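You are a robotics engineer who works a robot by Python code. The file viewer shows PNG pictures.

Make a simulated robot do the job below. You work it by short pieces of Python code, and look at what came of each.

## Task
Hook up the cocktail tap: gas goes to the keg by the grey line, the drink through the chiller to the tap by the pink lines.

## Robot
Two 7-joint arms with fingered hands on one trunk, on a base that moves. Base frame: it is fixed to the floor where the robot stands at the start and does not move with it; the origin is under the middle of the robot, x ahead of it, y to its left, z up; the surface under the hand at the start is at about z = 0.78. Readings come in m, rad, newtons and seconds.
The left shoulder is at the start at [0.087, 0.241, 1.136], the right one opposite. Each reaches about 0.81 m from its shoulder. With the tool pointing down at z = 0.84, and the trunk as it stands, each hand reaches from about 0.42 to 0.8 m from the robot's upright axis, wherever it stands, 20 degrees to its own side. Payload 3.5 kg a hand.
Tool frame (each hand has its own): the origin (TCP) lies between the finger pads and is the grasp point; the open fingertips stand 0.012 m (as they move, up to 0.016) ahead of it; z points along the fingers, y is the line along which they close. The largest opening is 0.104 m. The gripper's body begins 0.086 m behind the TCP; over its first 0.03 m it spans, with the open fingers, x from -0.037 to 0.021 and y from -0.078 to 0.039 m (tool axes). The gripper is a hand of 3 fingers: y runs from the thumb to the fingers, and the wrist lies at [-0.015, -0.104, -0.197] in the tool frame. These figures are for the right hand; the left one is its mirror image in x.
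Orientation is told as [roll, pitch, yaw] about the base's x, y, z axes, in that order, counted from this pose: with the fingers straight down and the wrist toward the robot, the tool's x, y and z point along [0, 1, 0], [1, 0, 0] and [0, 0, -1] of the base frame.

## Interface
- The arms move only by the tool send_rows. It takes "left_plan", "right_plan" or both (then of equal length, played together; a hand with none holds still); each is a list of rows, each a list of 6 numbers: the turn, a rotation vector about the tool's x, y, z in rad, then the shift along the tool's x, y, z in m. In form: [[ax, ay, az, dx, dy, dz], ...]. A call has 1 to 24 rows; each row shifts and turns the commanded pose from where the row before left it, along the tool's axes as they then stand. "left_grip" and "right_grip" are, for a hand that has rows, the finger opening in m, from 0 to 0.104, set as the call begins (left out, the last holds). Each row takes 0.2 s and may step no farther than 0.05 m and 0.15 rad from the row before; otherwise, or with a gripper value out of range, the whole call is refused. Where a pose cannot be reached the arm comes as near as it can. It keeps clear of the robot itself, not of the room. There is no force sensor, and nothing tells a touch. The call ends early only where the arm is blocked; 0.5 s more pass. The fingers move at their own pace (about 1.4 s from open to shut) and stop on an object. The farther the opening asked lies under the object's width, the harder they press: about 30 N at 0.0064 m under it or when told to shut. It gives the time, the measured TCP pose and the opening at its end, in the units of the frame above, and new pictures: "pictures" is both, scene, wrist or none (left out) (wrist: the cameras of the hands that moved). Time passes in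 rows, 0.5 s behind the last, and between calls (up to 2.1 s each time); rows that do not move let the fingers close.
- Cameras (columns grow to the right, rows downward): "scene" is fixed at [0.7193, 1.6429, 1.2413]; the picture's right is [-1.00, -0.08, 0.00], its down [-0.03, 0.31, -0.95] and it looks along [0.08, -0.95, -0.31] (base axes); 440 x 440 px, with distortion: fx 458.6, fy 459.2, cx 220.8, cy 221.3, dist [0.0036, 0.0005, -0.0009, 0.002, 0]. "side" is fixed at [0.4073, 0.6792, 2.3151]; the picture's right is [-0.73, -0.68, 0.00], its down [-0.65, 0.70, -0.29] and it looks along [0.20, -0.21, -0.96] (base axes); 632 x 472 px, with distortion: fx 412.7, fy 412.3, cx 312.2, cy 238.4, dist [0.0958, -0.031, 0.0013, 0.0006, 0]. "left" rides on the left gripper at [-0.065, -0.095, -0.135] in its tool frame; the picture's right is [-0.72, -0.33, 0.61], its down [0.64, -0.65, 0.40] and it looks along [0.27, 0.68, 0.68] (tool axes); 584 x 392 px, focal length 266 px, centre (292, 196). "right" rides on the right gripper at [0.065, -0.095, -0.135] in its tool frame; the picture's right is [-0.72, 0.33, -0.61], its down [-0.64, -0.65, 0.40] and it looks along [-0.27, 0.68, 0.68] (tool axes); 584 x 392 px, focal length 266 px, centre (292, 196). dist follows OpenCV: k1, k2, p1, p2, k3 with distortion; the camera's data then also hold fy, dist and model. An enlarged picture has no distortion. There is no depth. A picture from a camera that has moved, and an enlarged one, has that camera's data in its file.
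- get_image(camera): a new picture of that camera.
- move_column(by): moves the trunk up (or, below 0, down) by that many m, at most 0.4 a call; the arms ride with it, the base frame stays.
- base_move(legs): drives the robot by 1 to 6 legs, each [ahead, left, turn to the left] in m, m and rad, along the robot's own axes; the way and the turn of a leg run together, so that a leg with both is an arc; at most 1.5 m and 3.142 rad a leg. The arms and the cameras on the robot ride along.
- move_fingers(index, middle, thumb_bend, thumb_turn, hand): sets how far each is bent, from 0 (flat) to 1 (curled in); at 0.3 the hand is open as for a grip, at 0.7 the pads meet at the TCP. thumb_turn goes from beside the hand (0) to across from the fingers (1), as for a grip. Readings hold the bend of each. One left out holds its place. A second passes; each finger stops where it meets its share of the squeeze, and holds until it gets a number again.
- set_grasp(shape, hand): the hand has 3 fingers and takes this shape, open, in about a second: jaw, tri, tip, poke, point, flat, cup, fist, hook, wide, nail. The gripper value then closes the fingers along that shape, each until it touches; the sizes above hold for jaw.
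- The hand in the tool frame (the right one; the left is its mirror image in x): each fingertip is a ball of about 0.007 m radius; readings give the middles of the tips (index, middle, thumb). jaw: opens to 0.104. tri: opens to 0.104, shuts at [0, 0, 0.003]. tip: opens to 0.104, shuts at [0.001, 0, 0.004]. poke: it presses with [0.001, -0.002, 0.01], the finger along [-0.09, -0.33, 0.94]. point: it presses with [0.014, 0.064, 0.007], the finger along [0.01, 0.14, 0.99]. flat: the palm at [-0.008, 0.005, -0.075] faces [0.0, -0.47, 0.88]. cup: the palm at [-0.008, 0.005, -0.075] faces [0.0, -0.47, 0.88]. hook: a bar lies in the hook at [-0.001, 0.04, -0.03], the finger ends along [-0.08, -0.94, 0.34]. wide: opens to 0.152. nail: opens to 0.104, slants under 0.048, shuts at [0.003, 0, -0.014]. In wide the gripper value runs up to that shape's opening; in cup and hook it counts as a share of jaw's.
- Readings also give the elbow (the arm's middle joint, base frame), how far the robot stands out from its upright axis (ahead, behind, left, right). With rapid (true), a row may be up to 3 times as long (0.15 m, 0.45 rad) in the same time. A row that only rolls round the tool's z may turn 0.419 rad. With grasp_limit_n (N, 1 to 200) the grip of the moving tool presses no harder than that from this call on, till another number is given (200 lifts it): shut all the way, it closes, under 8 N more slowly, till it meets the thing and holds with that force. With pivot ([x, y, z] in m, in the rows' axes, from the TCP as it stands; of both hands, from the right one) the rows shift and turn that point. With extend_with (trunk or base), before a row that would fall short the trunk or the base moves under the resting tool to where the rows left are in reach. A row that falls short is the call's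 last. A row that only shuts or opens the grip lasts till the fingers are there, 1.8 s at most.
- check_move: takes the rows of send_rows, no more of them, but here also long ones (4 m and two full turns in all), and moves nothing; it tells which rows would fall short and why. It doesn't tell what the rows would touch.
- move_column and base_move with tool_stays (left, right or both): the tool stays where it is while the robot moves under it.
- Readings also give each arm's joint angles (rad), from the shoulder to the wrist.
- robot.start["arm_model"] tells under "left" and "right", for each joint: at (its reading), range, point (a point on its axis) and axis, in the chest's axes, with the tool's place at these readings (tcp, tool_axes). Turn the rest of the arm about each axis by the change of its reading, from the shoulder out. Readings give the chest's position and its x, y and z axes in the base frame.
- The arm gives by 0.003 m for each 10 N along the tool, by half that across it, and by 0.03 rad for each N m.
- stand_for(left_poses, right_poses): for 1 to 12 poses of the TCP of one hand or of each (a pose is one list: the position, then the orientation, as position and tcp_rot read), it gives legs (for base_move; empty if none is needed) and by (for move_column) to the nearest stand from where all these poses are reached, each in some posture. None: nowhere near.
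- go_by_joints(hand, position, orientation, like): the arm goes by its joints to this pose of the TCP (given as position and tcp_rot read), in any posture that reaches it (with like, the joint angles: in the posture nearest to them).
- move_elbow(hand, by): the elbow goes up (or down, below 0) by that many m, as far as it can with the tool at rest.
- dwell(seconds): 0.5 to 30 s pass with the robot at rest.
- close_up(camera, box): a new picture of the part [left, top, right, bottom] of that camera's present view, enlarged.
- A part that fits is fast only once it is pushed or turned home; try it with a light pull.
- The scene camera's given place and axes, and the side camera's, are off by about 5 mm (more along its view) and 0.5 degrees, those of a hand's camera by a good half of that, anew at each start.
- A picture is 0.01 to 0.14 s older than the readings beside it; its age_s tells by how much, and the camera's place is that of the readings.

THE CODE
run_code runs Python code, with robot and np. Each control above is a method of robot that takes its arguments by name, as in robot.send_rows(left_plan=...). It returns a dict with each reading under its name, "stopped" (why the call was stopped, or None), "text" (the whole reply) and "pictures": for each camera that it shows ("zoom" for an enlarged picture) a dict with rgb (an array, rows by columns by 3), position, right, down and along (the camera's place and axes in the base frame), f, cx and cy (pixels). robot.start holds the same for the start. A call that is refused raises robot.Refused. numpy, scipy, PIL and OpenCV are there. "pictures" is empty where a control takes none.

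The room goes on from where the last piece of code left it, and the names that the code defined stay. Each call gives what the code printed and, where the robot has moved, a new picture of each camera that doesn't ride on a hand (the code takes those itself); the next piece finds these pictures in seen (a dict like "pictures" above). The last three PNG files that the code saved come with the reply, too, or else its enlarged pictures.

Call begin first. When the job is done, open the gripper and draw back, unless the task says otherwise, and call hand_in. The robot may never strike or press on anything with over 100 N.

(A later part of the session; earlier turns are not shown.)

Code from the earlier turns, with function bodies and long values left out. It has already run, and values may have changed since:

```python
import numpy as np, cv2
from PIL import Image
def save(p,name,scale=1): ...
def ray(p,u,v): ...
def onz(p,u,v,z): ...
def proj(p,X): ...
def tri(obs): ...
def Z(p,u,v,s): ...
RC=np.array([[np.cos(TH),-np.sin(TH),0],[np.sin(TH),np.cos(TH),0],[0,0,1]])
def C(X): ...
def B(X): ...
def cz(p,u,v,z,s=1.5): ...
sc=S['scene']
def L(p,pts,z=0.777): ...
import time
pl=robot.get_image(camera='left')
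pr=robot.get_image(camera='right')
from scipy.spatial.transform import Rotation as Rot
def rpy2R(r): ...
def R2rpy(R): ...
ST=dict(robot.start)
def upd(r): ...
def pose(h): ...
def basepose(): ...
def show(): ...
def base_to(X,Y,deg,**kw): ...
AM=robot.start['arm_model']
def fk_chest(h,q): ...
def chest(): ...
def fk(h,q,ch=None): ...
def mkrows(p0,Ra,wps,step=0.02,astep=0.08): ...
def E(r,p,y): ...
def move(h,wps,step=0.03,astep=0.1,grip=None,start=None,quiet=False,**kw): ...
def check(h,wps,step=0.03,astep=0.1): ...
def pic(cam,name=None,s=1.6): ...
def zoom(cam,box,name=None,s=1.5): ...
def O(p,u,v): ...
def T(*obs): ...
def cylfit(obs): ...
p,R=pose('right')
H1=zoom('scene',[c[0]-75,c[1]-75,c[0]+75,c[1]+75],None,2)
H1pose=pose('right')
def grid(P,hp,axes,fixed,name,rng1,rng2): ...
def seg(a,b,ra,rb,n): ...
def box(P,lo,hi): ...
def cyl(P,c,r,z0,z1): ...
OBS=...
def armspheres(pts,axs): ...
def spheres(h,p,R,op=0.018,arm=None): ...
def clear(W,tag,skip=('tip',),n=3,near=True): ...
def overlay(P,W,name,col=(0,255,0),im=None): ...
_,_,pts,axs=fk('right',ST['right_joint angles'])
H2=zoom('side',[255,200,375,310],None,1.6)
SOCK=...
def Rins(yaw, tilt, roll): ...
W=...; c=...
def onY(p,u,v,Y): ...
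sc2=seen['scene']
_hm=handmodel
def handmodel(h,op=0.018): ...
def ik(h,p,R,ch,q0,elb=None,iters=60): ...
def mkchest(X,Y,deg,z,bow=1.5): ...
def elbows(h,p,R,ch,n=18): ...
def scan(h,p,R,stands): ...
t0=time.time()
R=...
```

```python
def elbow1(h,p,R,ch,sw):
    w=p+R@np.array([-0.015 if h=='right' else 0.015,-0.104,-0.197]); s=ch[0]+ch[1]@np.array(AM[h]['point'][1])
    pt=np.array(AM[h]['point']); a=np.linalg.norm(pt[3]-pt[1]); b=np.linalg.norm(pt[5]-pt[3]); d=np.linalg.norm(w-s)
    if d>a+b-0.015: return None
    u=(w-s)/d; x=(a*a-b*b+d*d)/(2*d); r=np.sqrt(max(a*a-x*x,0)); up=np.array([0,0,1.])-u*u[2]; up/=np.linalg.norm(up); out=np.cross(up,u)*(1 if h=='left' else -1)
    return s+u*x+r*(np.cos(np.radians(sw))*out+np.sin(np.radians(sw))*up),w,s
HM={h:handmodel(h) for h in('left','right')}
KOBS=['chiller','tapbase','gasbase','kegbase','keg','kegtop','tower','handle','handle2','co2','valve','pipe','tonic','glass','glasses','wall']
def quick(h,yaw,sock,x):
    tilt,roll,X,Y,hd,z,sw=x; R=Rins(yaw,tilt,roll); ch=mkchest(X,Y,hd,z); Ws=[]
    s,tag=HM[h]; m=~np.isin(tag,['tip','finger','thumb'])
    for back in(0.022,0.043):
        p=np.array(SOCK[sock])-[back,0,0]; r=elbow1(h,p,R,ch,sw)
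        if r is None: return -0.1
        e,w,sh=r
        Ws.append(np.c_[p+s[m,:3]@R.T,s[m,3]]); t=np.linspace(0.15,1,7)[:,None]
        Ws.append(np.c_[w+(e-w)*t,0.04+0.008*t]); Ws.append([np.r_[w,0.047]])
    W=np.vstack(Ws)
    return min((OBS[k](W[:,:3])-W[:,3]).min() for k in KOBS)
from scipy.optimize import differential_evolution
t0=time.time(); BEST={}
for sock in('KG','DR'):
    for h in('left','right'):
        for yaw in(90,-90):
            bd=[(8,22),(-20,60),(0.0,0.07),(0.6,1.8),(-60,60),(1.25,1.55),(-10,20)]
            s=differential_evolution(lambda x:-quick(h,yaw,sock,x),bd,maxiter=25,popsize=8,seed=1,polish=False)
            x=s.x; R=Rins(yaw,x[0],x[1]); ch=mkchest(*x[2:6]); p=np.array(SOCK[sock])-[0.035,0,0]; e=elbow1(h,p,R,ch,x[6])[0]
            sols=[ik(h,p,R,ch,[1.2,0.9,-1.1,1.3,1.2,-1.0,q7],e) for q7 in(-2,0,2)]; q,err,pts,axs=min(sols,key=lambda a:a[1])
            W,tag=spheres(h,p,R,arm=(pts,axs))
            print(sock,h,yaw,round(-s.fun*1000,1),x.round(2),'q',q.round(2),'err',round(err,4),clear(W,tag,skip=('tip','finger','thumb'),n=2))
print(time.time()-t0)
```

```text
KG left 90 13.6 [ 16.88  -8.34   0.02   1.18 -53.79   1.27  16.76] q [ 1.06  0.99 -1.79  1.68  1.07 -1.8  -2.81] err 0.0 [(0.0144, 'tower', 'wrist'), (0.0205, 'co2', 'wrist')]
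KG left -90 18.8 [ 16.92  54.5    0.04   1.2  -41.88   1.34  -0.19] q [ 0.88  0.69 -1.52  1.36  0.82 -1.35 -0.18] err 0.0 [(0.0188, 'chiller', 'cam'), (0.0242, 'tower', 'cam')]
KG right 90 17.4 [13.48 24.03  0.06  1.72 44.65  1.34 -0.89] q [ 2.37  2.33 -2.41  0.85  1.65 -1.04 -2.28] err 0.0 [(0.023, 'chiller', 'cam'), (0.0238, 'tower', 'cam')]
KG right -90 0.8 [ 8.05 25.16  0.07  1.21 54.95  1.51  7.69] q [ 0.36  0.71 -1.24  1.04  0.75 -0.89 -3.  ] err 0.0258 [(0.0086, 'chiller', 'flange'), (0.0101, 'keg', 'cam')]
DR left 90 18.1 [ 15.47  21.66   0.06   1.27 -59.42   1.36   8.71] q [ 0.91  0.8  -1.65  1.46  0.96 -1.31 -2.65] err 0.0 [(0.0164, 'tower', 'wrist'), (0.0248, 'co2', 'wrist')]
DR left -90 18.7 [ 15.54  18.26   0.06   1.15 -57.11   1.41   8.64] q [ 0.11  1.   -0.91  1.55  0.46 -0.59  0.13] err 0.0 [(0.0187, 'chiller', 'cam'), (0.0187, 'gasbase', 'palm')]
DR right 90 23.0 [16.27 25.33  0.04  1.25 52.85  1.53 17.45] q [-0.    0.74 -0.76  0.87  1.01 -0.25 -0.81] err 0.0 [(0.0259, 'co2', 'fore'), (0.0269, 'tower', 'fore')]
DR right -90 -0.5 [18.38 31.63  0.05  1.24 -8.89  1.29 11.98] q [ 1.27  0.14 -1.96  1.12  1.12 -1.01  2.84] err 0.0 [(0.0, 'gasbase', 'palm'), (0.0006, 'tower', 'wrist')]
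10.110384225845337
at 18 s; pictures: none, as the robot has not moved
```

```python
def report(h,yaw,sock,x):
    R=Rins(yaw,x[0],x[1]); ch=mkchest(*x[2:6]); o=[]
    for back in(0.022,0.041):
        p=np.array(SOCK[sock])-[back,0,0]; r=elbow1(h,p,R,ch,x[6])
        if r is None: print('unreachable'); return
        sols=[ik(h,p,R,ch,[0.8,0.8,-0.8,1.3,0.9,-0.8,q7],r[0]) for q7 in(-1.5,0,1.5)]; q,err,pts,axs=min(sols,key=lambda a:round(a[1],3))
        W,tag=spheres(h,p,R,arm=(pts,axs)); o+=clear(W,tag,skip=('tip','finger','thumb'),n=3)
    print(sock,h,yaw,np.array(x).round(2),'q',q.round(2),'err',round(err,4),sorted(o)[:4])
for h,yaw,rolls,hds in(('right',90,(10,40),(0,20,40,55)),('right',90,(-20,5),(20,40,55)),('left',90,(-20,5),(-20,-40,-55)),('left',-90,(10,60),(0,-20,-40))):
    for hd in hds:
        bd=[(8,22),rolls,(0.05,0.07),(0.7,1.75),(hd,hd+0.1),(1.2,1.55),(-30,10)]
        s=differential_evolution(lambda x:-quick(h,yaw,'KG',x),bd,maxiter=25,popsize=8,seed=1,polish=False)
        print(round(-s.fun*1000,1),end=' '); report(h,yaw,'KG',s.x)
```

```text
17.6 KG right 90 [ 13.45  24.32   0.05   1.7    0.06   1.25 -28.24] q [ 0.8   0.79 -0.64  0.88  1.24 -1.3  -1.88] err 0.0 [(0.0189, 'chiller', 'cam'), (0.0196, 'tower', 'cam'), (0.0206, 'keg', 'flange'), (0.0247, 'kegbase', 'palm')]
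17.6 KG right 90 [13.41 24.46  0.06  1.7  20.09  1.36  5.29] q [ 0.11  1.07 -0.44  0.9   1.68 -0.87 -2.01] err 0.0 [(0.0187, 'chiller', 'cam'), (0.0199, 'tower', 'cam'), (0.0206, 'keg', 'flange'), (0.0246, 'kegbase', 'palm')]
17.6 KG right 90 [13.43 24.44  0.06  1.19 40.06  1.38  8.61] q [ 0.85  0.8  -1.62  1.43  0.8  -0.72 -0.  ] err 0.0 [(0.0095, 'keg', 'wrist'), (0.0187, 'chiller', 'cam'), (0.0199, 'tower', 'cam'), (0.0246, 'kegbase', 'palm')]
17.6 KG right 90 [13.44 24.42  0.06  1.14 55.03  1.46  2.51] q [ 0.45  0.75 -1.22  1.17  0.65 -0.6   0.  ] err 0.0 [(0.0094, 'keg', 'wrist'), (0.0187, 'chiller', 'cam'), (0.0198, 'tower', 'cam'), (0.0247, 'kegbase', 'palm')]
10.2 KG right 90 [13.21 -1.53  0.07  1.32 20.06  1.45 10.  ] q [ 0.64  0.62 -1.45  0.83  2.51 -0.4  -2.12] err 0.0 [(0.0106, 'co2', 'fore'), (0.011, 'keg', 'flange'), (0.012, 'tower', 'cam'), (0.0129, 'tower', 'fore')]
11.0 KG right 90 [13.1  -2.43  0.06  1.31 40.05  1.47 -7.33] q [-0.02  0.68 -0.43  0.96  2.03 -0.5  -2.04] err 0.0 [(0.0099, 'co2', 'fore'), (0.011, 'keg', 'flange'), (0.0122, 'co2', 'fore'), (0.0125, 'tower', 'fore')]
11.5 KG right 90 [13.12 -3.71  0.07  1.3  55.02  1.5   7.27] q [-0.33  0.62 -0.17  0.94 -0.73  0.47  0.73] err 0.0 [(0.0115, 'keg', 'flange'), (0.0138, 'tower', 'fore'), (0.0144, 'co2', 'fore'), (0.0178, 'co2', 'fore')]
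10.8 KG left 90 [ 14.56  -9.24   0.07   1.11 -19.99   1.2    7.21] q [ 1.32  0.46 -1.86  1.6   1.08 -1.99 -3.  ] err 0.0206 [(0.0108, 'keg', 'cam'), (0.0126, 'tower', 'fore'), (0.0195, 'chiller', 'palm'), (0.0195, 'co2', 'wrist')]
13.9 KG left 90 [ 16.78  -8.23   0.06   1.15 -39.95   1.21   6.58] q [ 1.2   0.83 -1.77  1.85  1.1  -2.01 -2.81] err 0.0067 [(0.0096, 'tower', 'wrist'), (0.0139, 'keg', 'cam'), (0.0157, 'chiller', 'palm'), (0.0195, 'co2', 'wrist')]
13.8 KG left 90 [ 16.77  -8.25   0.07   1.26 -54.94   1.2    7.61] q [ 1.22  0.83 -1.77  1.77  1.3  -2.   -2.63] err 0.0 [(0.0091, 'tower', 'wrist'), (0.0139, 'keg', 'cam'), (0.0158, 'chiller', 'palm'), (0.0173, 'co2', 'wrist')]
18.7 KG left -90 [16.84 54.4   0.07  1.11  0.02  1.2   0.57] q [ 1.31  0.1  -1.75  1.23  1.04 -1.47 -0.54] err 0.0 [(0.0187, 'chiller', 'cam'), (0.0187, 'chiller', 'cam'), (0.0187, 'kegbase', 'palm'), (0.0203, 'tower', 'cam')]
18.8 KG left -90 [ 16.9   54.52   0.07   1.16 -19.93   1.32 -29.43] q [ 0.8   0.27 -1.23  1.17  0.51 -1.53 -0.54] err 0.0 [(0.0188, 'kegbase', 'palm'), (0.0189, 'chiller', 'cam'), (0.0189, 'chiller', 'cam'), (0.0201, 'tower', 'cam')]
18.8 KG left -90 [ 16.9   54.5    0.05   1.25 -39.98   1.33 -22.6 ] q [ 0.76  0.46 -1.2   1.21  0.62 -1.52 -0.33] err 0.0 [(0.0188, 'chiller', 'cam'), (0.0188, 'chiller', 'cam'), (0.0188, 'kegbase', 'palm'), (0.0201, 'tower', 'cam')]
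at 18 s; pictures: none, as the robot has not moved
```

```python
move('right',([0.42,0.80,1.25],E(0,0,0)),grip=0.03)
r=base_to(0.0,0.17,0); show()
r=upd(robot.move_column(by=-0.14)); show()
def Rpick(hd,sg,tilt,roll): return Rot.from_euler('z',hd,degrees=True).as_matrix()@Rins(90*sg,tilt,roll)
print(np.degrees(R2rpy(Rpick(-90,1,10,-4))))
check('left',[([0.62,0.2,1.0],Rpick(-90,1,10,-4)),([0.742,0.155,0.793],Rpick(-90,1,10,-4))])
check('right',[([0.62,0.1,1.0],Rpick(-90,1,15,-8)),([0.78,0.155,0.793],Rpick(-90,1,15,-8))])
```

```text
right at [0.4205 0.8028 1.2534] err mm [-0.5 -2.8 -3.4] rot err 0.56 open 0.0288 q [ 1.31  1.17 -1.    2.06  1.13 -1.46  0.83]
t 24.8 base [0.0119 0.176  1.6109] chest [0.0219 0.1729 1.3902] travel [-0.484, 0.27]
left [0.4771 0.434  1.2683] rpy [ 0.2 14.9  1.2] open 0.1036 elbow [0.2488 0.6314 1.3686] q [ 1.44  0.84 -1.03  1.81  1.25 -1.76  0.83]
right [ 0.4884 -0.1261  1.252 ] rpy [-0.1  0.1  1.3] open 0.0288 elbow [ 0.1967 -0.3284  1.3645] q [ 1.3   1.17 -1.    2.06  1.13 -1.45  0.82]
t 27.1 base [0.0119 0.1759 1.6109] chest [0.0458 0.1747 1.2487] travel [-0.344, 0.41]
left [0.4754 0.4344 1.1295] rpy [ 0.1 14.8  1.2] open 0.1036 elbow [0.276  0.6189 1.1801] q [ 1.31  0.78 -0.74  1.92  1.15 -1.95  0.82]
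right [ 0.4874 -0.1265  1.114 ] rpy [-0.2  0.1  1.3] open 0.0288 elbow [ 0.2129 -0.3248  1.1848] q [ 1.07  1.12 -0.62  2.15  1.08 -1.61  0.79]
[-10.  -4.  -0.]
left hand would fall short: row 2 (row 2: the arm is stretched; short by 0.099 m and 0.0 rad; the last pose is in reach with the trunk moved by -0.25 m; with extend_with the robot looks for a place from which the rows are in reach)
left fingertips at the last pose, as now bent (base frame): [[0.791, -0.193, 0.792], [0.799, -0.179, 0.788], [0.687, -0.14, 0.784]]
right hand would fall short: row 2 (row 2: the arm is stretched; short by 0.124 m and 0.0 rad; the last pose is in reach with the trunk moved by -0.3 m; with extend_with the robot looks for a place from which the rows are in reach)
right fingertips at the last pose, as now bent (base frame): [[0.798, -0.185, 0.789], [0.791, -0.2, 0.793], [0.755, -0.171, 0.785]]
at 27 s; pictures: scene, side
```

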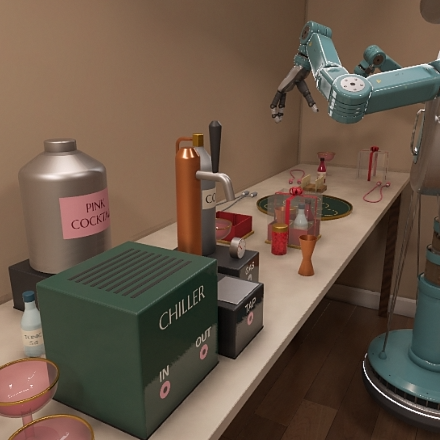

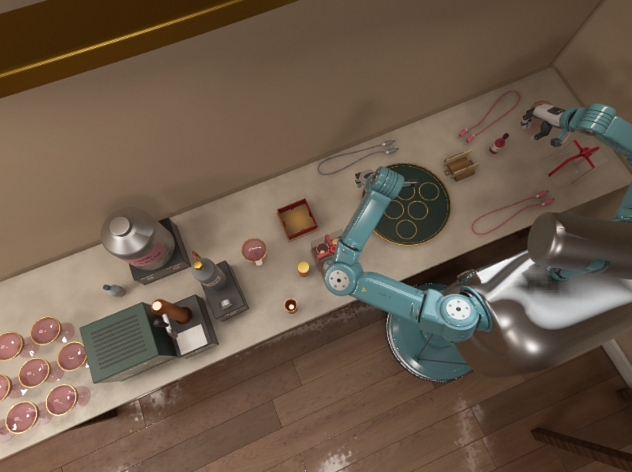

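```python
r=upd(robot.move_column(by=-0.08))
move('right',([0.45,-0.15,1.12],E(0,0,0)))
r=base_to(0.055,0.06,0); show()
RL=Rpick(-90,1,10,-4)
check('left',[([0.66,0.2,0.95],RL),([0.742,0.155,0.793],RL)])
move('left',([0.68,0.19,0.93],RL),grip=0.03)
P1=pic('left','a.png',2)
show()
```

```text
right at [ 0.4521 -0.1503  1.1192] err mm [-2.1  0.3  0.8] rot err 0.3 open 0.0288 q [ 1.32  1.24 -0.46  2.22  1.36 -1.81  0.8 ]
t 31.7 base [0.058  0.0565 0.3504] chest [0.1135 0.0566 1.1667] travel [-0.261, 0.493]
left [0.5275 0.3056 1.0492] rpy [ 0.3 14.9 -0.3] open 0.1036 elbow [0.3454 0.4985 1.0958] q [ 1.32  0.79 -0.66  2.01  1.16 -2.02  0.86]
right [ 0.4867 -0.2777  1.1205] rpy [-0.2  0.  -1.4] open 0.0288 elbow [ 0.2473 -0.4648  1.1425] q [ 1.32  1.23 -0.46  2.22  1.36 -1.82  0.8 ]
every row is in reach
left fingertips at the last pose, as now bent (base frame): [[0.79, -0.194, 0.794], [0.798, -0.179, 0.79], [0.686, -0.14, 0.786]]
left at [0.6788 0.1897 0.9289] err mm [1.2 0.3 1.1] rot err 0.19 open 0.0287 q [ 1.21  0.55 -1.    1.65  0.67 -1.29  0.96]
t 33.7 base [0.058  0.0564 0.3504] chest [0.1133 0.057  1.1677] travel [-0.261, 0.493]
left [0.6788 0.1897 0.9289] rpy [-10.   -4.2   0. ] open 0.0287 elbow [0.3727 0.4375 1.0442] q [ 1.21  0.55 -1.    1.65  0.67 -1.29  0.96]
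right [ 0.4869 -0.2771  1.1208] rpy [-0.2  0.  -1.4] open 0.0288 elbow [ 0.2459 -0.4647  1.1431] q [ 1.31  1.23 -0.47  2.22  1.36 -1.81  0.8 ]
at 34 s; pictures: scene, side, a.png
```

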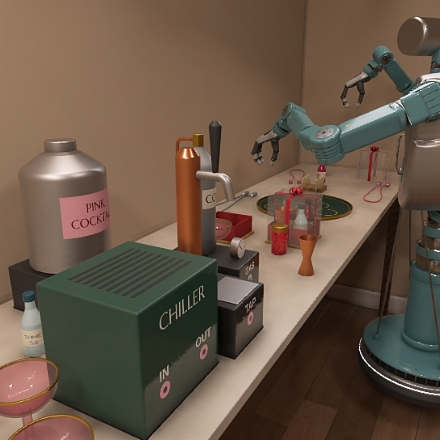

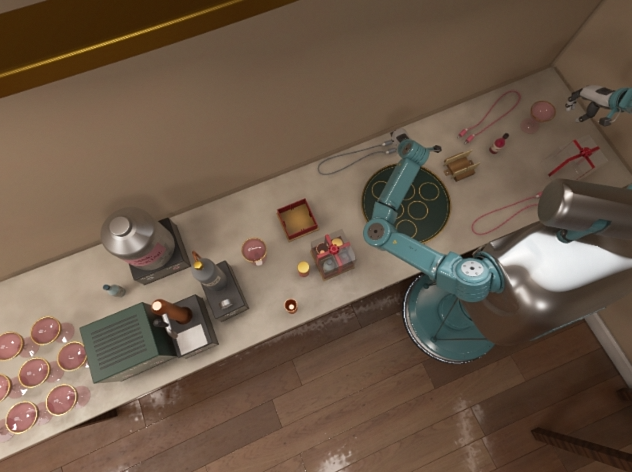

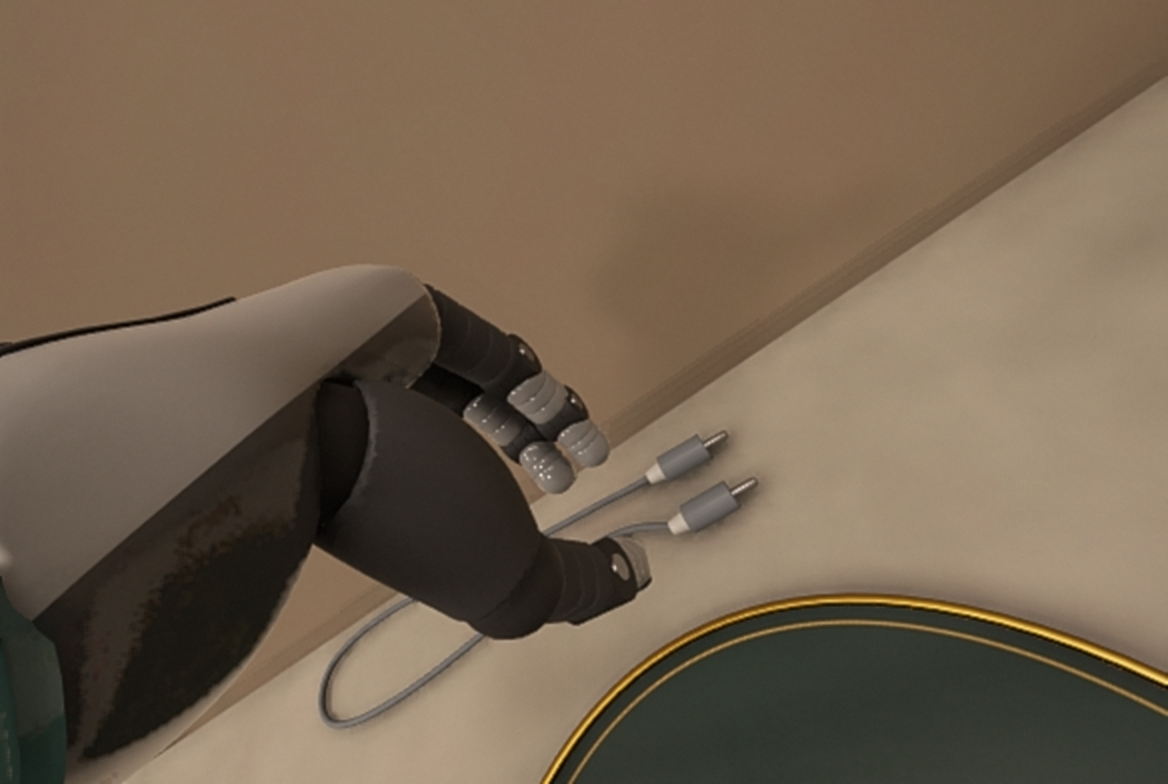

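```python
def tipsW(h):
    p,R=pose(h); return np.array([np.r_[p+R@np.array(t),0.007] for t in ST[h+'_fingertips']])
def campos(h):
    p,R=pose(h); return p
def zoomat(cam,X,w=100,name=None,s=1.6):
    P=pic(cam); c=proj(P,B(X)); H,Wd=P['rgb'].shape[:2]; hh=w*H/Wd
    l=np.clip(c[0]-w/2,0,Wd-w); t=np.clip(c[1]-hh/2,0,H-hh)
    Zp=zoom(cam,[l,t,l+w,t+hh],name,s); return Zp
Z1=zoom('left',[250,195,395,292],None,2); overlay(Z1,tipsW('left'),'a.png')
move('left',([0.735,0.15,0.86],RL))
Z2=zoomat('left',[0.76,0.155,0.79],150,None,2); overlay(Z2,tipsW('left'),'b.png')
```

```text
left at [0.7346 0.1502 0.8598] err mm [ 0.4 -0.2  0.2] rot err 0.06 open 0.0302 q [ 1.21  0.31 -1.04  1.21  0.59 -1.05  0.86]
at 35 s; pictures: scene, side, a.png, b.png
```

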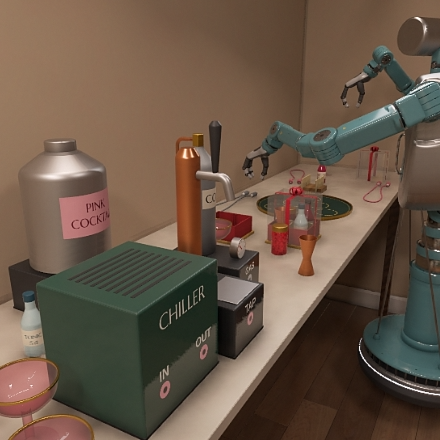

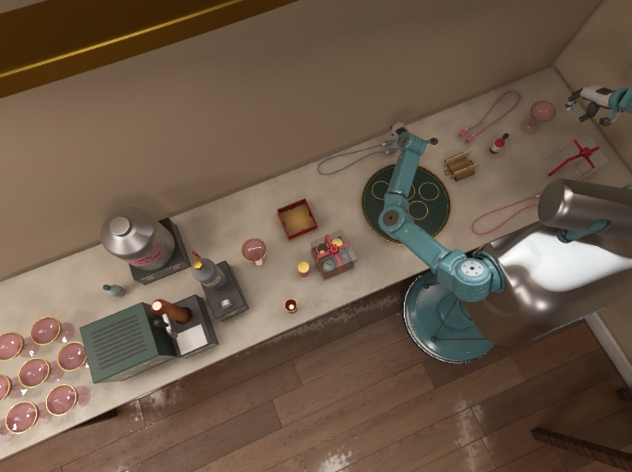

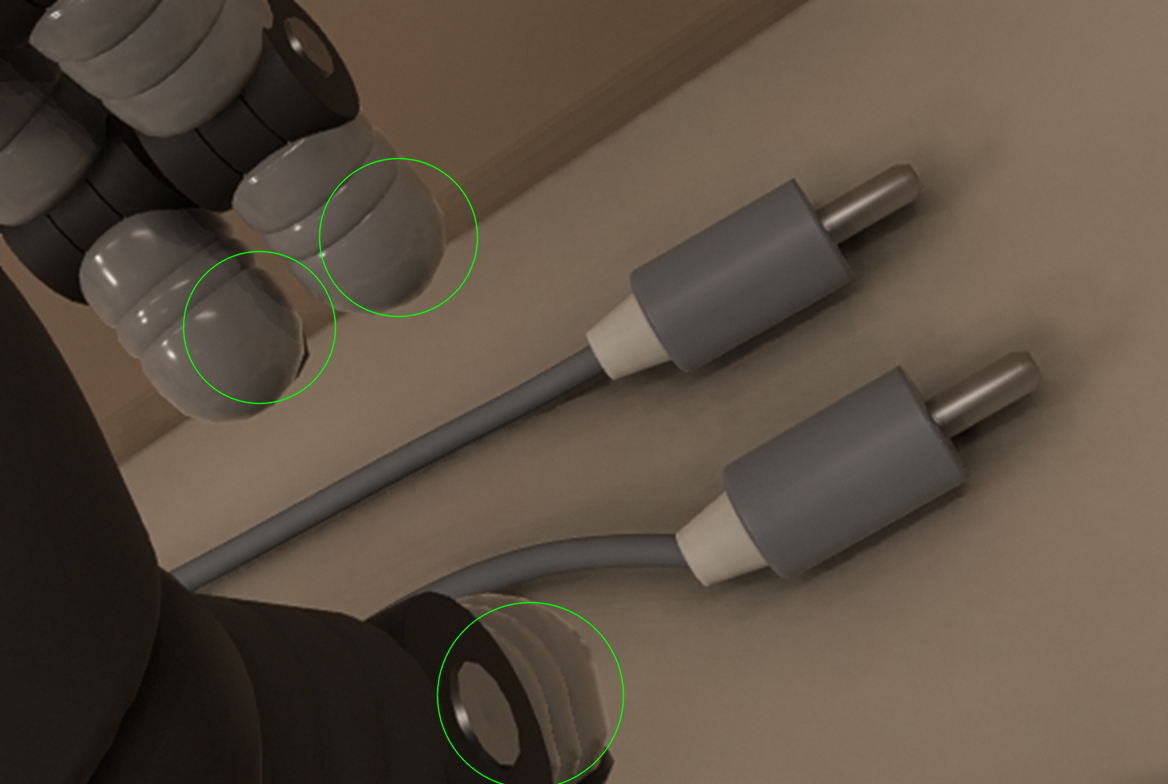

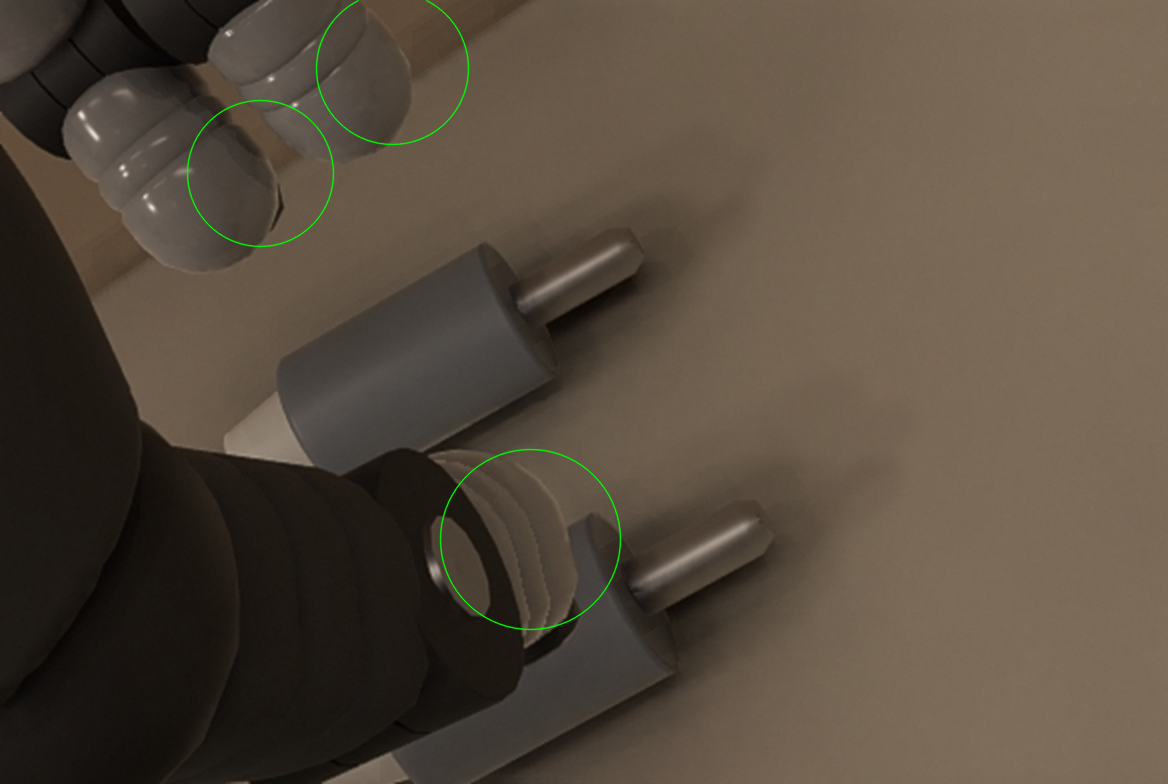

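```python
def orth(M):
    U,_,Vt=np.linalg.svd(M); return U@Vt
# nominal mount from the start readings/pictures
MOUNT={}
for h,pp in(('left',pl['pictures']['left']),('right',pr['pictures']['right'])):
    Rt=rpy2R(robot.start[h+'_tcp_rot']); pt=np.array(robot.start[h+'_position'])
    Rc=np.c_[pp['right'],pp['down'],pp['along']]
    print(h,Rt.T@(pp['position']-pt)); print((Rt.T@Rc).T)
    MOUNT[h]=(np.array([0.065 if h=='right' else -0.065,-0.095,-0.135]),orth(Rt.T@Rc))
def toolpose(P,h):
    Rc=orth(np.c_[P.get('right0',P['right']),P.get('down0',P['down']),P.get('along0',P['along'])]); R=Rc@MOUNT[h][1].T
    return C(P.get('position0',P['position'])-R@MOUNT[h][0]),RC.T@R
print(toolpose(Z2,'left')[0],pose('left')[0],toolpose(Z1,'left')[0])
r=upd(robot.dwell(seconds=0.5)); print(pose('left')[0],ST['left_fingertips'])
Z3=zoom('left',[250,195,395,305],None,2); print(toolpose(Z3,'left')[0]); overlay(Z3,tipsW('left'),'a.png')
```

```text
left [-0.0643 -0.0949 -0.1345]
[[-0.7193 -0.327   0.613 ]
 [ 0.6415 -0.6514  0.4052]
 [ 0.2667  0.6847  0.6783]]
right [ 0.065  -0.096  -0.1328]
[[-0.7191  0.3262 -0.6136]
 [-0.6411 -0.6522  0.4045]
 [-0.2683  0.6843  0.678 ]]
[0.7349 0.1522 0.8614] [0.7346 0.1502 0.8598] [0.6795 0.1895 0.9293]
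[0.7344 0.1504 0.8597] [[-0.0065, 0.0218, 0.0037], [0.0106, 0.023, 0.0044], [0.0004, -0.0236, 0.0032]]
[0.7347 0.1524 0.8614]
at 35 s; pictures: scene, side, a.png
```

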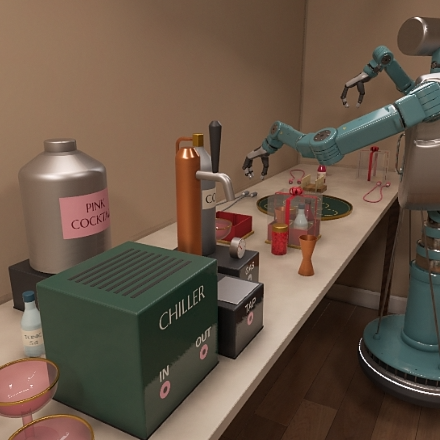

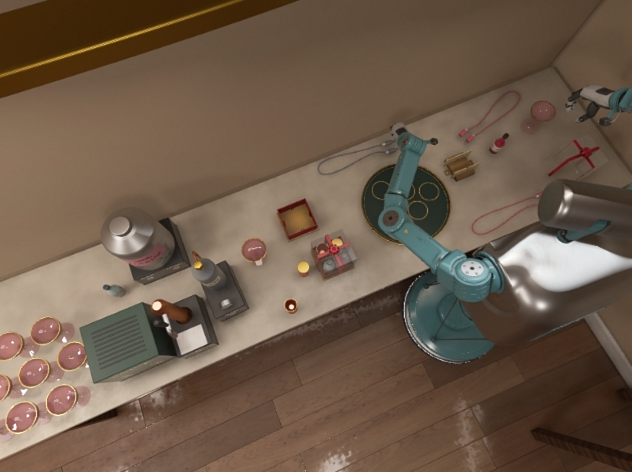

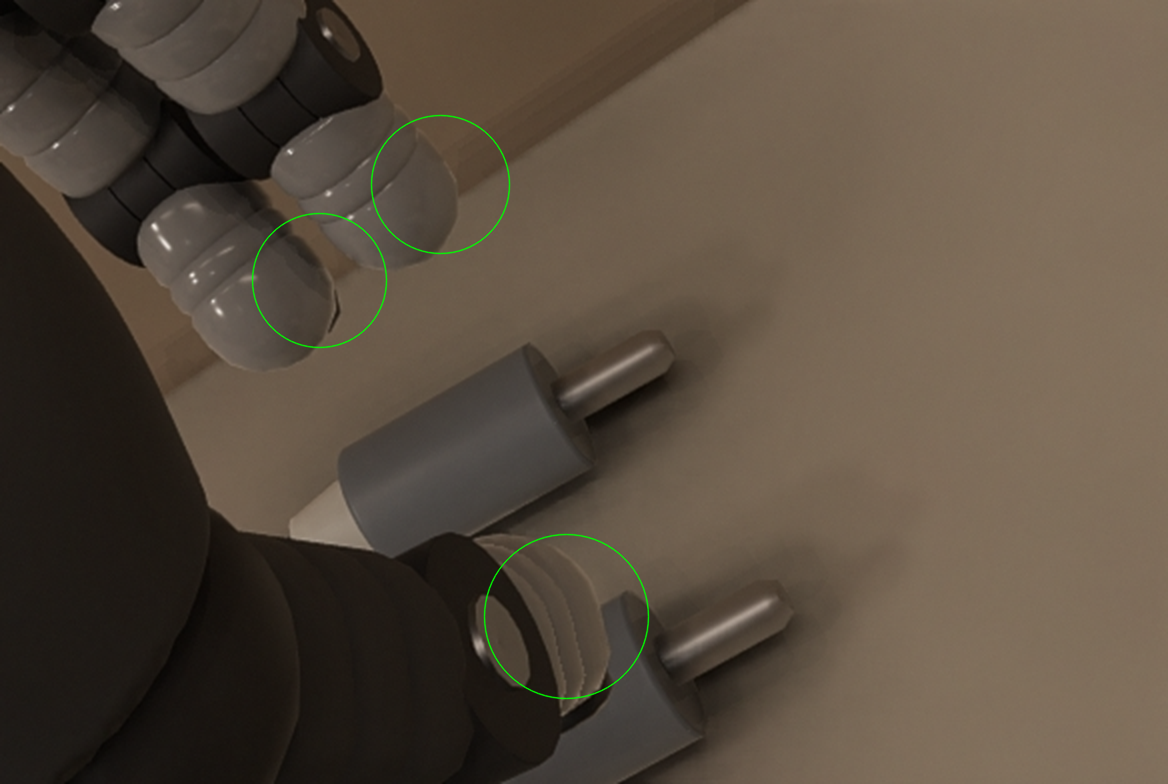

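```python
Mr=orth(np.array([[-0.7192,0.3266,-0.6133],[-0.6413,-0.6518,0.4049],[-0.2675,0.6845,0.6782]]).T)
Ml=np.diag([-1,1,1])@Mr@np.diag([-1,1,1])
MOUNT={'right':(np.array([0.065,-0.095,-0.135]),Mr),'left':(np.array([-0.065,-0.095,-0.135]),Ml)}
print(Ml.T)
DC={'left':np.zeros(3),'right':np.zeros(3)}
def fixcam(P,h,tp=None):
    P=dict(P)
    for k in('position','right','down','along'): P.setdefault(k+'0',P[k])
    if tp is None:
        p1,R1=toolpose(P,h); p2,R2=pose(h)
        tp=((p1+p2)/2 if np.linalg.norm(p1-p2)<0.006 else p1, R1)
    p,R=tp; P['tp']=tp; P['h']=h; P.setdefault('tips',np.array(ST[h+'_fingertips']))
    P['position']=B(p+R@(MOUNT[h][0]+DC[h])); M=RC@R@MOUNT[h][1]; P['right'],P['down'],P['along']=M.T
    return P
def pic(cam,name=None,s=1.6):
    p=robot.get_image(camera=cam)['pictures'][cam]; p['_s']=s
    if cam in MOUNT: p=fixcam(p,cam)
    if name: save(p,name,s)
    return p
def zoom(cam,box,name=None,s=1.5):
    p=robot.close_up(camera=cam,box=[int(round(b)) for b in box])['pictures']['zoom']; p['_s']=s
    if cam in MOUNT: p=fixcam(p,cam)
    if name: save(p,name,s)
    return p
def tipsP(P):
    p,R=P['tp']; return np.array([np.r_[p+R@t,0.0072] for t in P['tips']])
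Z3=fixcam(Z3,'left')
def calib(P,pts):
    h=P['h']; out=[]
    for i,(u,v) in pts.items():
        o,d=ray(*O(P,u,v)); X=B(tipsP(P)[i,:3]); e=(X-o)-d*((X-o)@d); out.append(P['tp'][1].T@C(e))
    print(np.array(out)); return np.mean(out,0)
DC['left']=DC['left']+calib(Z3,{0:(387,198),1:(265,298)})
Z3=fixcam(Z3,'left',Z3['tp']); overlay(Z3,tipsP(Z3),'a.png')
ZR0=zoom('right',[250,195,395,305],None,2); overlay(ZR0,tipsP(ZR0),'b.png')
Z1=fixcam(Z1,'left',((toolpose(Z1,'left')[0]+np.array([0.6788,0.1897,0.9289]))/2,toolpose(Z1,'left')[1]))
print('F tip',T((Z1,915,175),(Z3,670,345)),'N tip',T((Z1,1034,364),(Z3,788,596)))
print('F face',T((Z1,823,227),(Z3,562,404)),'N face',T((Z1,934,423),(Z3,666,661)))
def PZ(P,u,v,z): return C(onz(*O(P,u,v),z))
for n,pts in dict(F=[(915,175),(823,227),(661,323),(601,356)],N=[(1034,364),(934,423),(755,525),(692,560)],Nw=[(900,366),(968,480)],pinw=[(1010,354),(1035,392)]).items():
    Q=np.array([PZ(Z1,u,v,0.79) for u,v in pts]); print(n,Q[:,:2].ravel(),np.linalg.norm(np.diff(Q,axis=0),axis=1))
print([PZ(Z3,u,v,0.79) for u,v in[(562,404),(666,661)]])
```

```text
[[-0.7192 -0.3266  0.6133]
 [ 0.6413 -0.6518  0.4049]
 [ 0.2675  0.6845  0.6782]]
[[-0.003   0.0001  0.0012]
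 [-0.0033  0.0005  0.0015]]
F tip (array([0.7713, 0.1359, 0.7921]), array([0.9, 0.9])) N tip (array([0.7337, 0.1379, 0.793 ]), array([0.7, 0.7]))
F face (array([0.7717, 0.1518, 0.7933]), array([0.8, 0.8])) N face (array([0.7346, 0.1539, 0.7925]), array([0.5, 0.5]))
F [0.774  0.136  0.7751 0.152  0.7764 0.1812 0.7773 0.192 ] [0.016  0.0292 0.0109]
N [0.7362 0.1381 0.7366 0.1542 0.7379 0.1835 0.7385 0.194 ] [0.0161 0.0293 0.0105]
Nw [0.7473 0.1538 0.7265 0.1545] [0.0208]
pinw [0.7395 0.14   0.7325 0.1402] [0.007]
[array([0.773 , 0.1523, 0.79  ]), array([0.7354, 0.1543, 0.79  ])]
at 35 s; pictures: a.png, b.png
```

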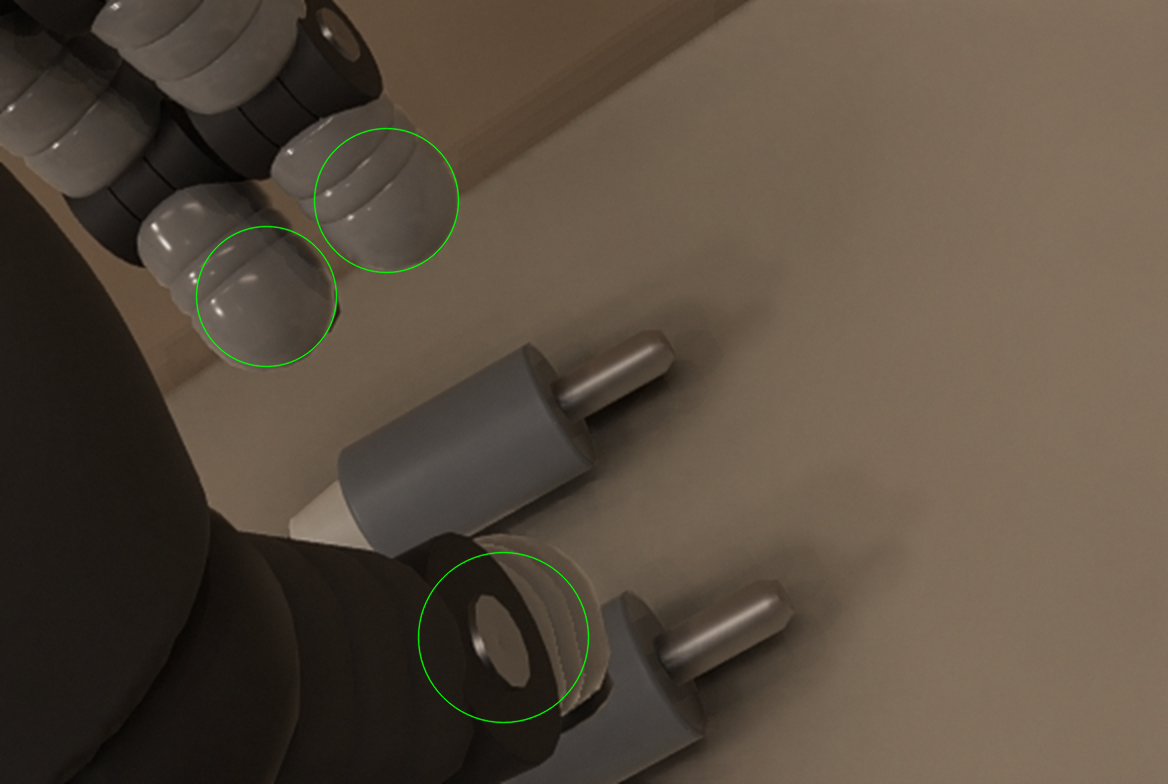

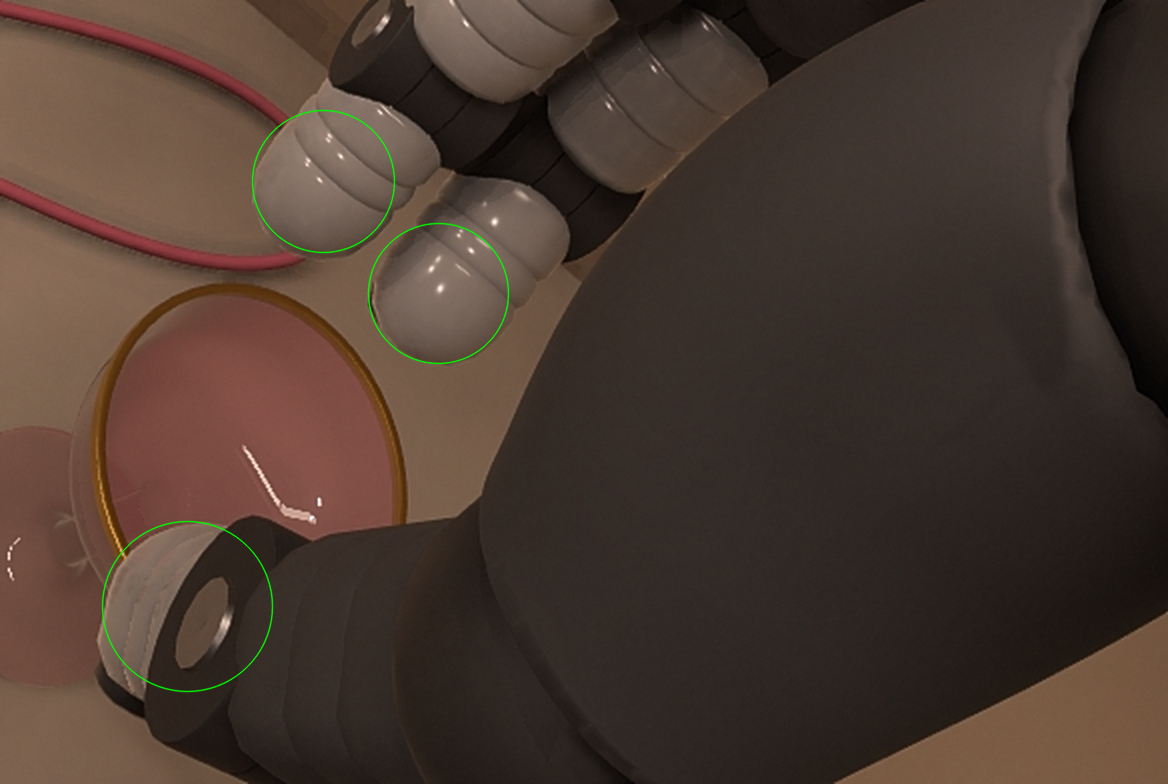

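```python
DC['left']=DC['left']*0.88
P1=fixcam(P1,'left',Z1['tp'])
print('tray rim',[PZ(P1,u,v,0.795) for u,v in[(850,594),(700,628),(620,690),(560,760)]],'wall',PZ(P1,900,255,0.78),PZ(P1,900,235,0.78))
def rel(h,d,n=None,rot=None,grip=None,step=0.01,quiet=False,**kw):
    p,R=pose(h); d=np.array(d,float); R1=R if rot is None else Rot.from_rotvec(np.radians(rot)).as_matrix()@R
    if n is not None: step=max(np.linalg.norm(d)/n,1e-6)
    return move(h,(p+d,R1),step=step,astep=0.05,grip=grip,quiet=quiet,**kw)
RL=Rpick(-92.2,1,10,-4)
move('left',([0.7315,0.170,0.815],RL),step=0.015)
Z4=zoom('left',[250,195,395,305],None,2); overlay(Z4,tipsP(Z4),'a.png')
print([PZ(Z4,u,v,0.79) for u,v in[(562,404)]])
```

```text
tray rim [array([0.6605, 0.1345, 0.795 ]), array([0.6807, 0.2038, 0.795 ]), array([0.6744, 0.2548, 0.795 ]), array([0.6601, 0.2967, 0.795 ])] wall [ 0.8263 -0.0221  0.78  ] [ 0.8412 -0.034   0.78  ]
left at [0.7324 0.1713 0.8145] err mm [-0.9 -1.3  0.5] rot err 0.41 open 0.0302 q [ 1.13  0.34 -1.04  1.15  0.61 -0.93  0.78]
[array([0.7385, 0.1622, 0.79  ])]
at 37 s; pictures: scene, side, a.png
```

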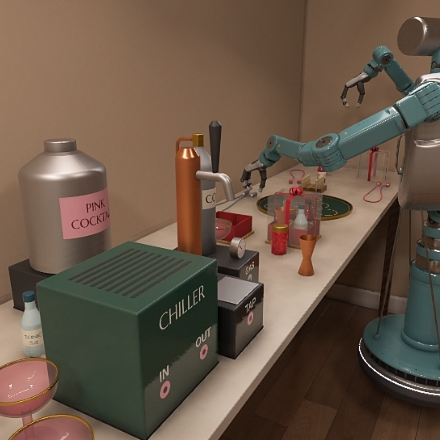

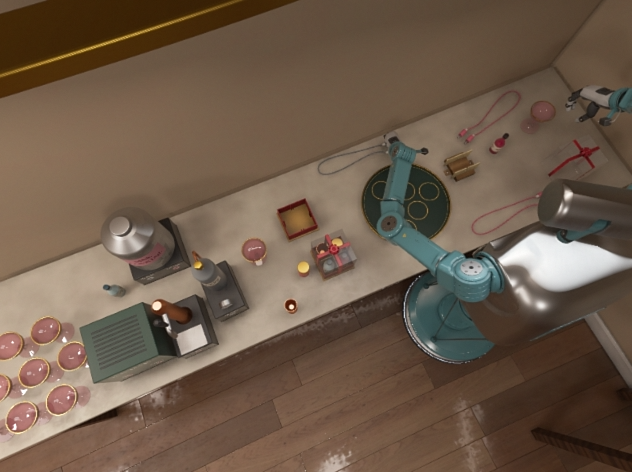

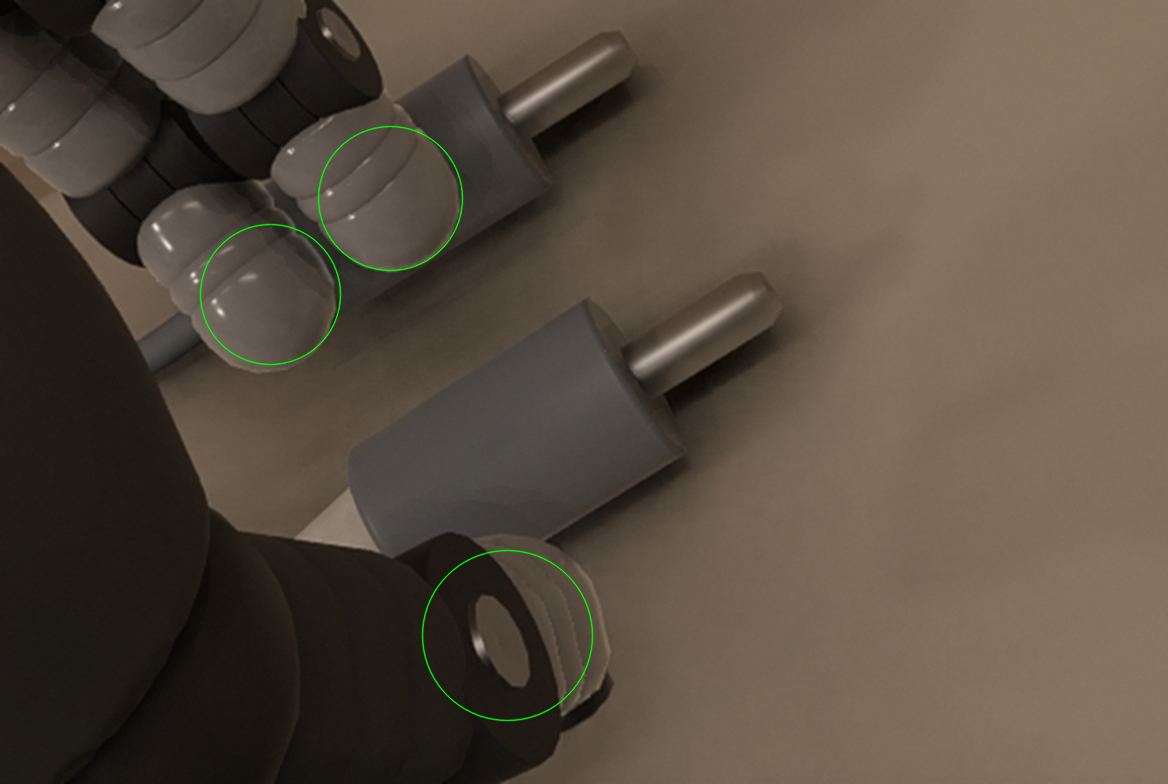

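```python
print('N face',PZ(Z4,637,375,0.79),'tip',PZ(Z4,775,290,0.79),'F face',PZ(Z4,512,122,0.79),'tp',Z4['tp'][0])
print(T((Z1,934,423),(Z3,666,661),(Z4,637,375)),T((Z1,823,227),(Z3,562,404),(Z4,512,122)))
p,R=pose('left')
move('left',[(p+[0,-0.0008,-0.014],R),(p+[-0.0055,-0.0008,-0.021],R)],step=0.004)
Z5=zoom('left',[250,195,395,305],None,2); overlay(Z5,tipsP(Z5),'a.png'); print(Z5['tp'][0],tipsP(Z5))
zoom('scene',[215,160,290,235],'b.png',2)
```

```text
N face [0.7363 0.154  0.79  ] tip [0.7355 0.1378 0.79  ] F face [0.7739 0.1518 0.79  ] tp [0.7323 0.1713 0.8146]
(array([0.7346, 0.1538, 0.7925]), array([0.5, 0.5, 0.2])) (array([0.7727, 0.1518, 0.7917]), array([0.9, 0.7, 0.3]))
left at [0.7272 0.1685 0.7933] err mm [-0.3  2.   0.2] rot err 0.11 open 0.0302 q [ 1.1   0.33 -1.05  1.13  0.58 -0.89  0.79]
[0.7277 0.1685 0.7934] [[0.7494 0.1607 0.7922 0.0072]
 [0.7514 0.1773 0.7886 0.0072]
 [0.7044 0.1691 0.7887 0.0072]]
at 39 s; pictures: scene, side, a.png, b.png
```

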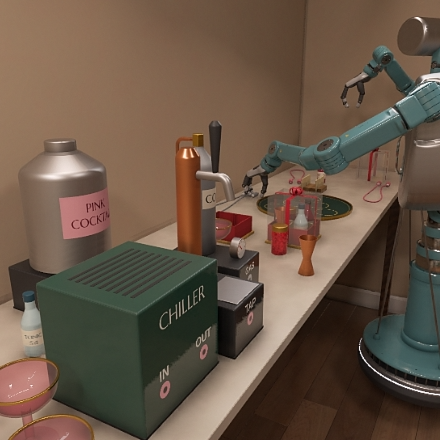

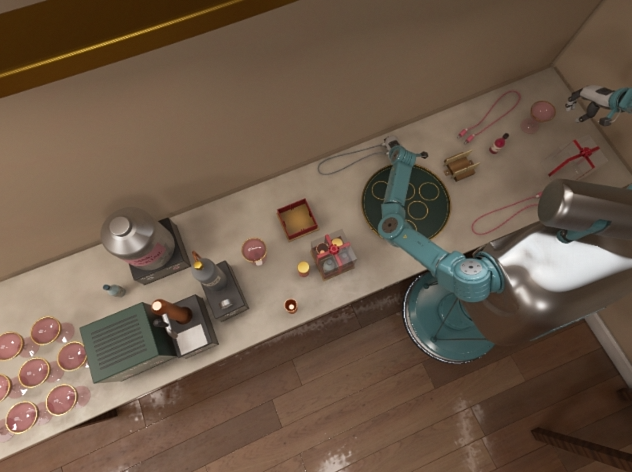

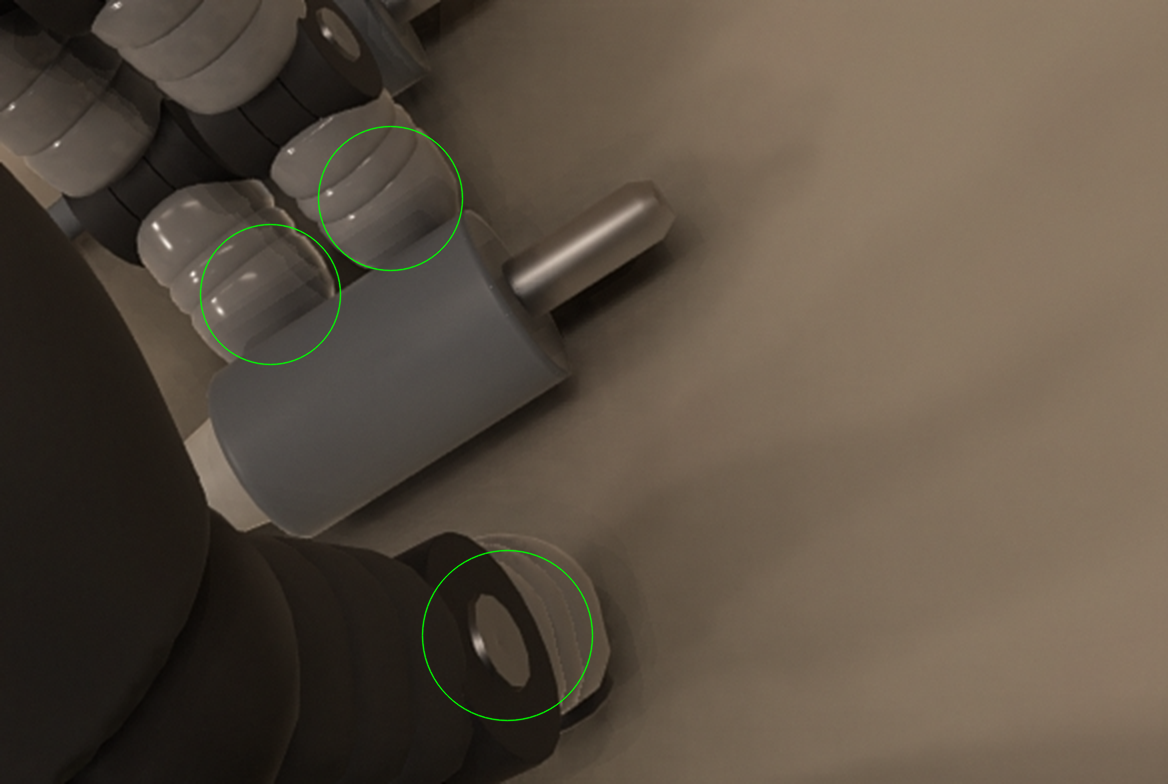

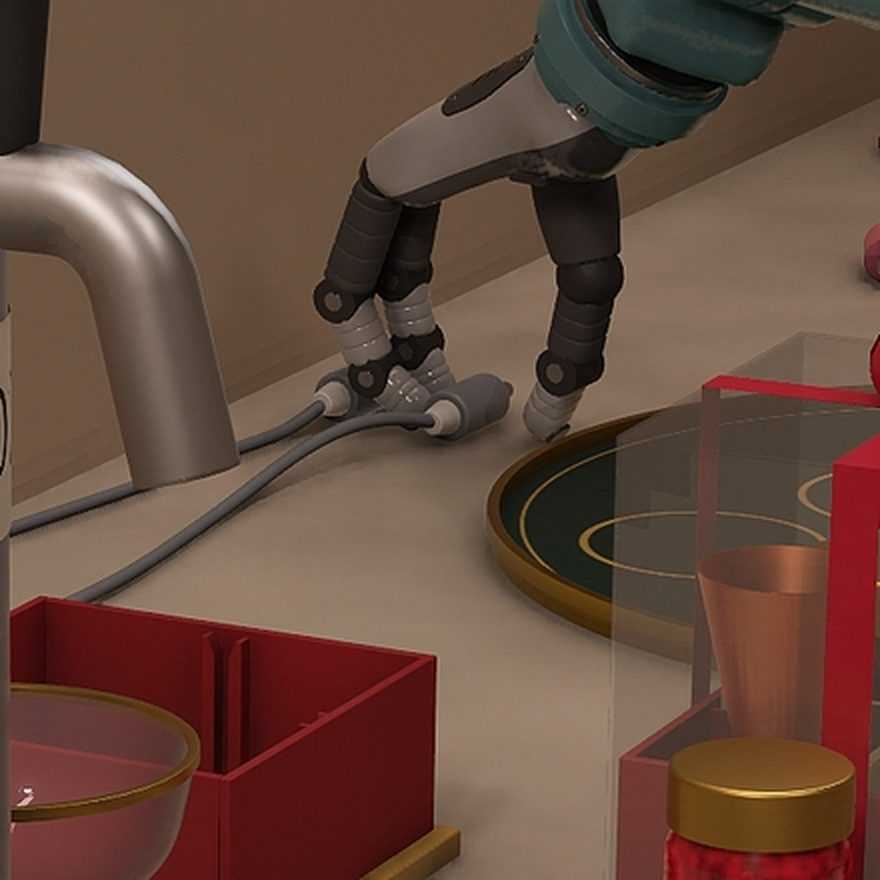

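```python
print('N face',PZ(Z5,517,290,0.79),'tip',PZ(Z5,668,200,0.79))
rel('left',[0,0.0025,0],n=2)
def grip(h,g,n=1,**kw):
    r=upd(robot.send_rows(**{h+'_plan':[[0.0]*6]*n,h+'_grip':g},**kw)); print(h,'open',ST[h+'_opening'],'tips',ST[h+'_fingertips'],'bend',ST[h+'_bend']); return r
grip('left',0.0)
Z6=zoom('left',[250,195,395,305],None,2); overlay(Z6,tipsP(Z6),'a.png')
rel('left',[0,0,0.03],step=0.008)
Z7=zoom('left',[250,195,395,305],None,2); overlay(Z7,tipsP(Z7),'b.png')
zoom('scene',[215,150,290,225],'c.png',2); print(ST['left_fingertips'])
```

```text
N face [0.7326 0.1541 0.79  ] tip [0.7312 0.1377 0.79  ]
left at [0.7272 0.1726 0.7958] err mm [ 0.  -1.7 -2.5] rot err 0.0 open 0.0303 q [ 1.1   0.34 -1.05  1.14  0.58 -0.89  0.79]
left open 0.0107 tips [[-0.0077, 0.0106, 0.0042], [0.0112, 0.0123, 0.0046], [0.0, -0.0143, 0.0023]] bend [0.68, 0.66, 0.64, 1.0]
left at [0.727  0.1711 0.8234] err mm [0.  1.1 2.8] rot err 0.11 open 0.0094 q [ 1.14  0.37 -1.06  1.22  0.62 -0.96  0.81]
[[-0.0053, 0.0095, 0.0036], [0.0112, 0.0123, 0.0046], [0.0, -0.0143, 0.0023]]
at 42 s; pictures: scene, side, a.png, b.png, c.png
```

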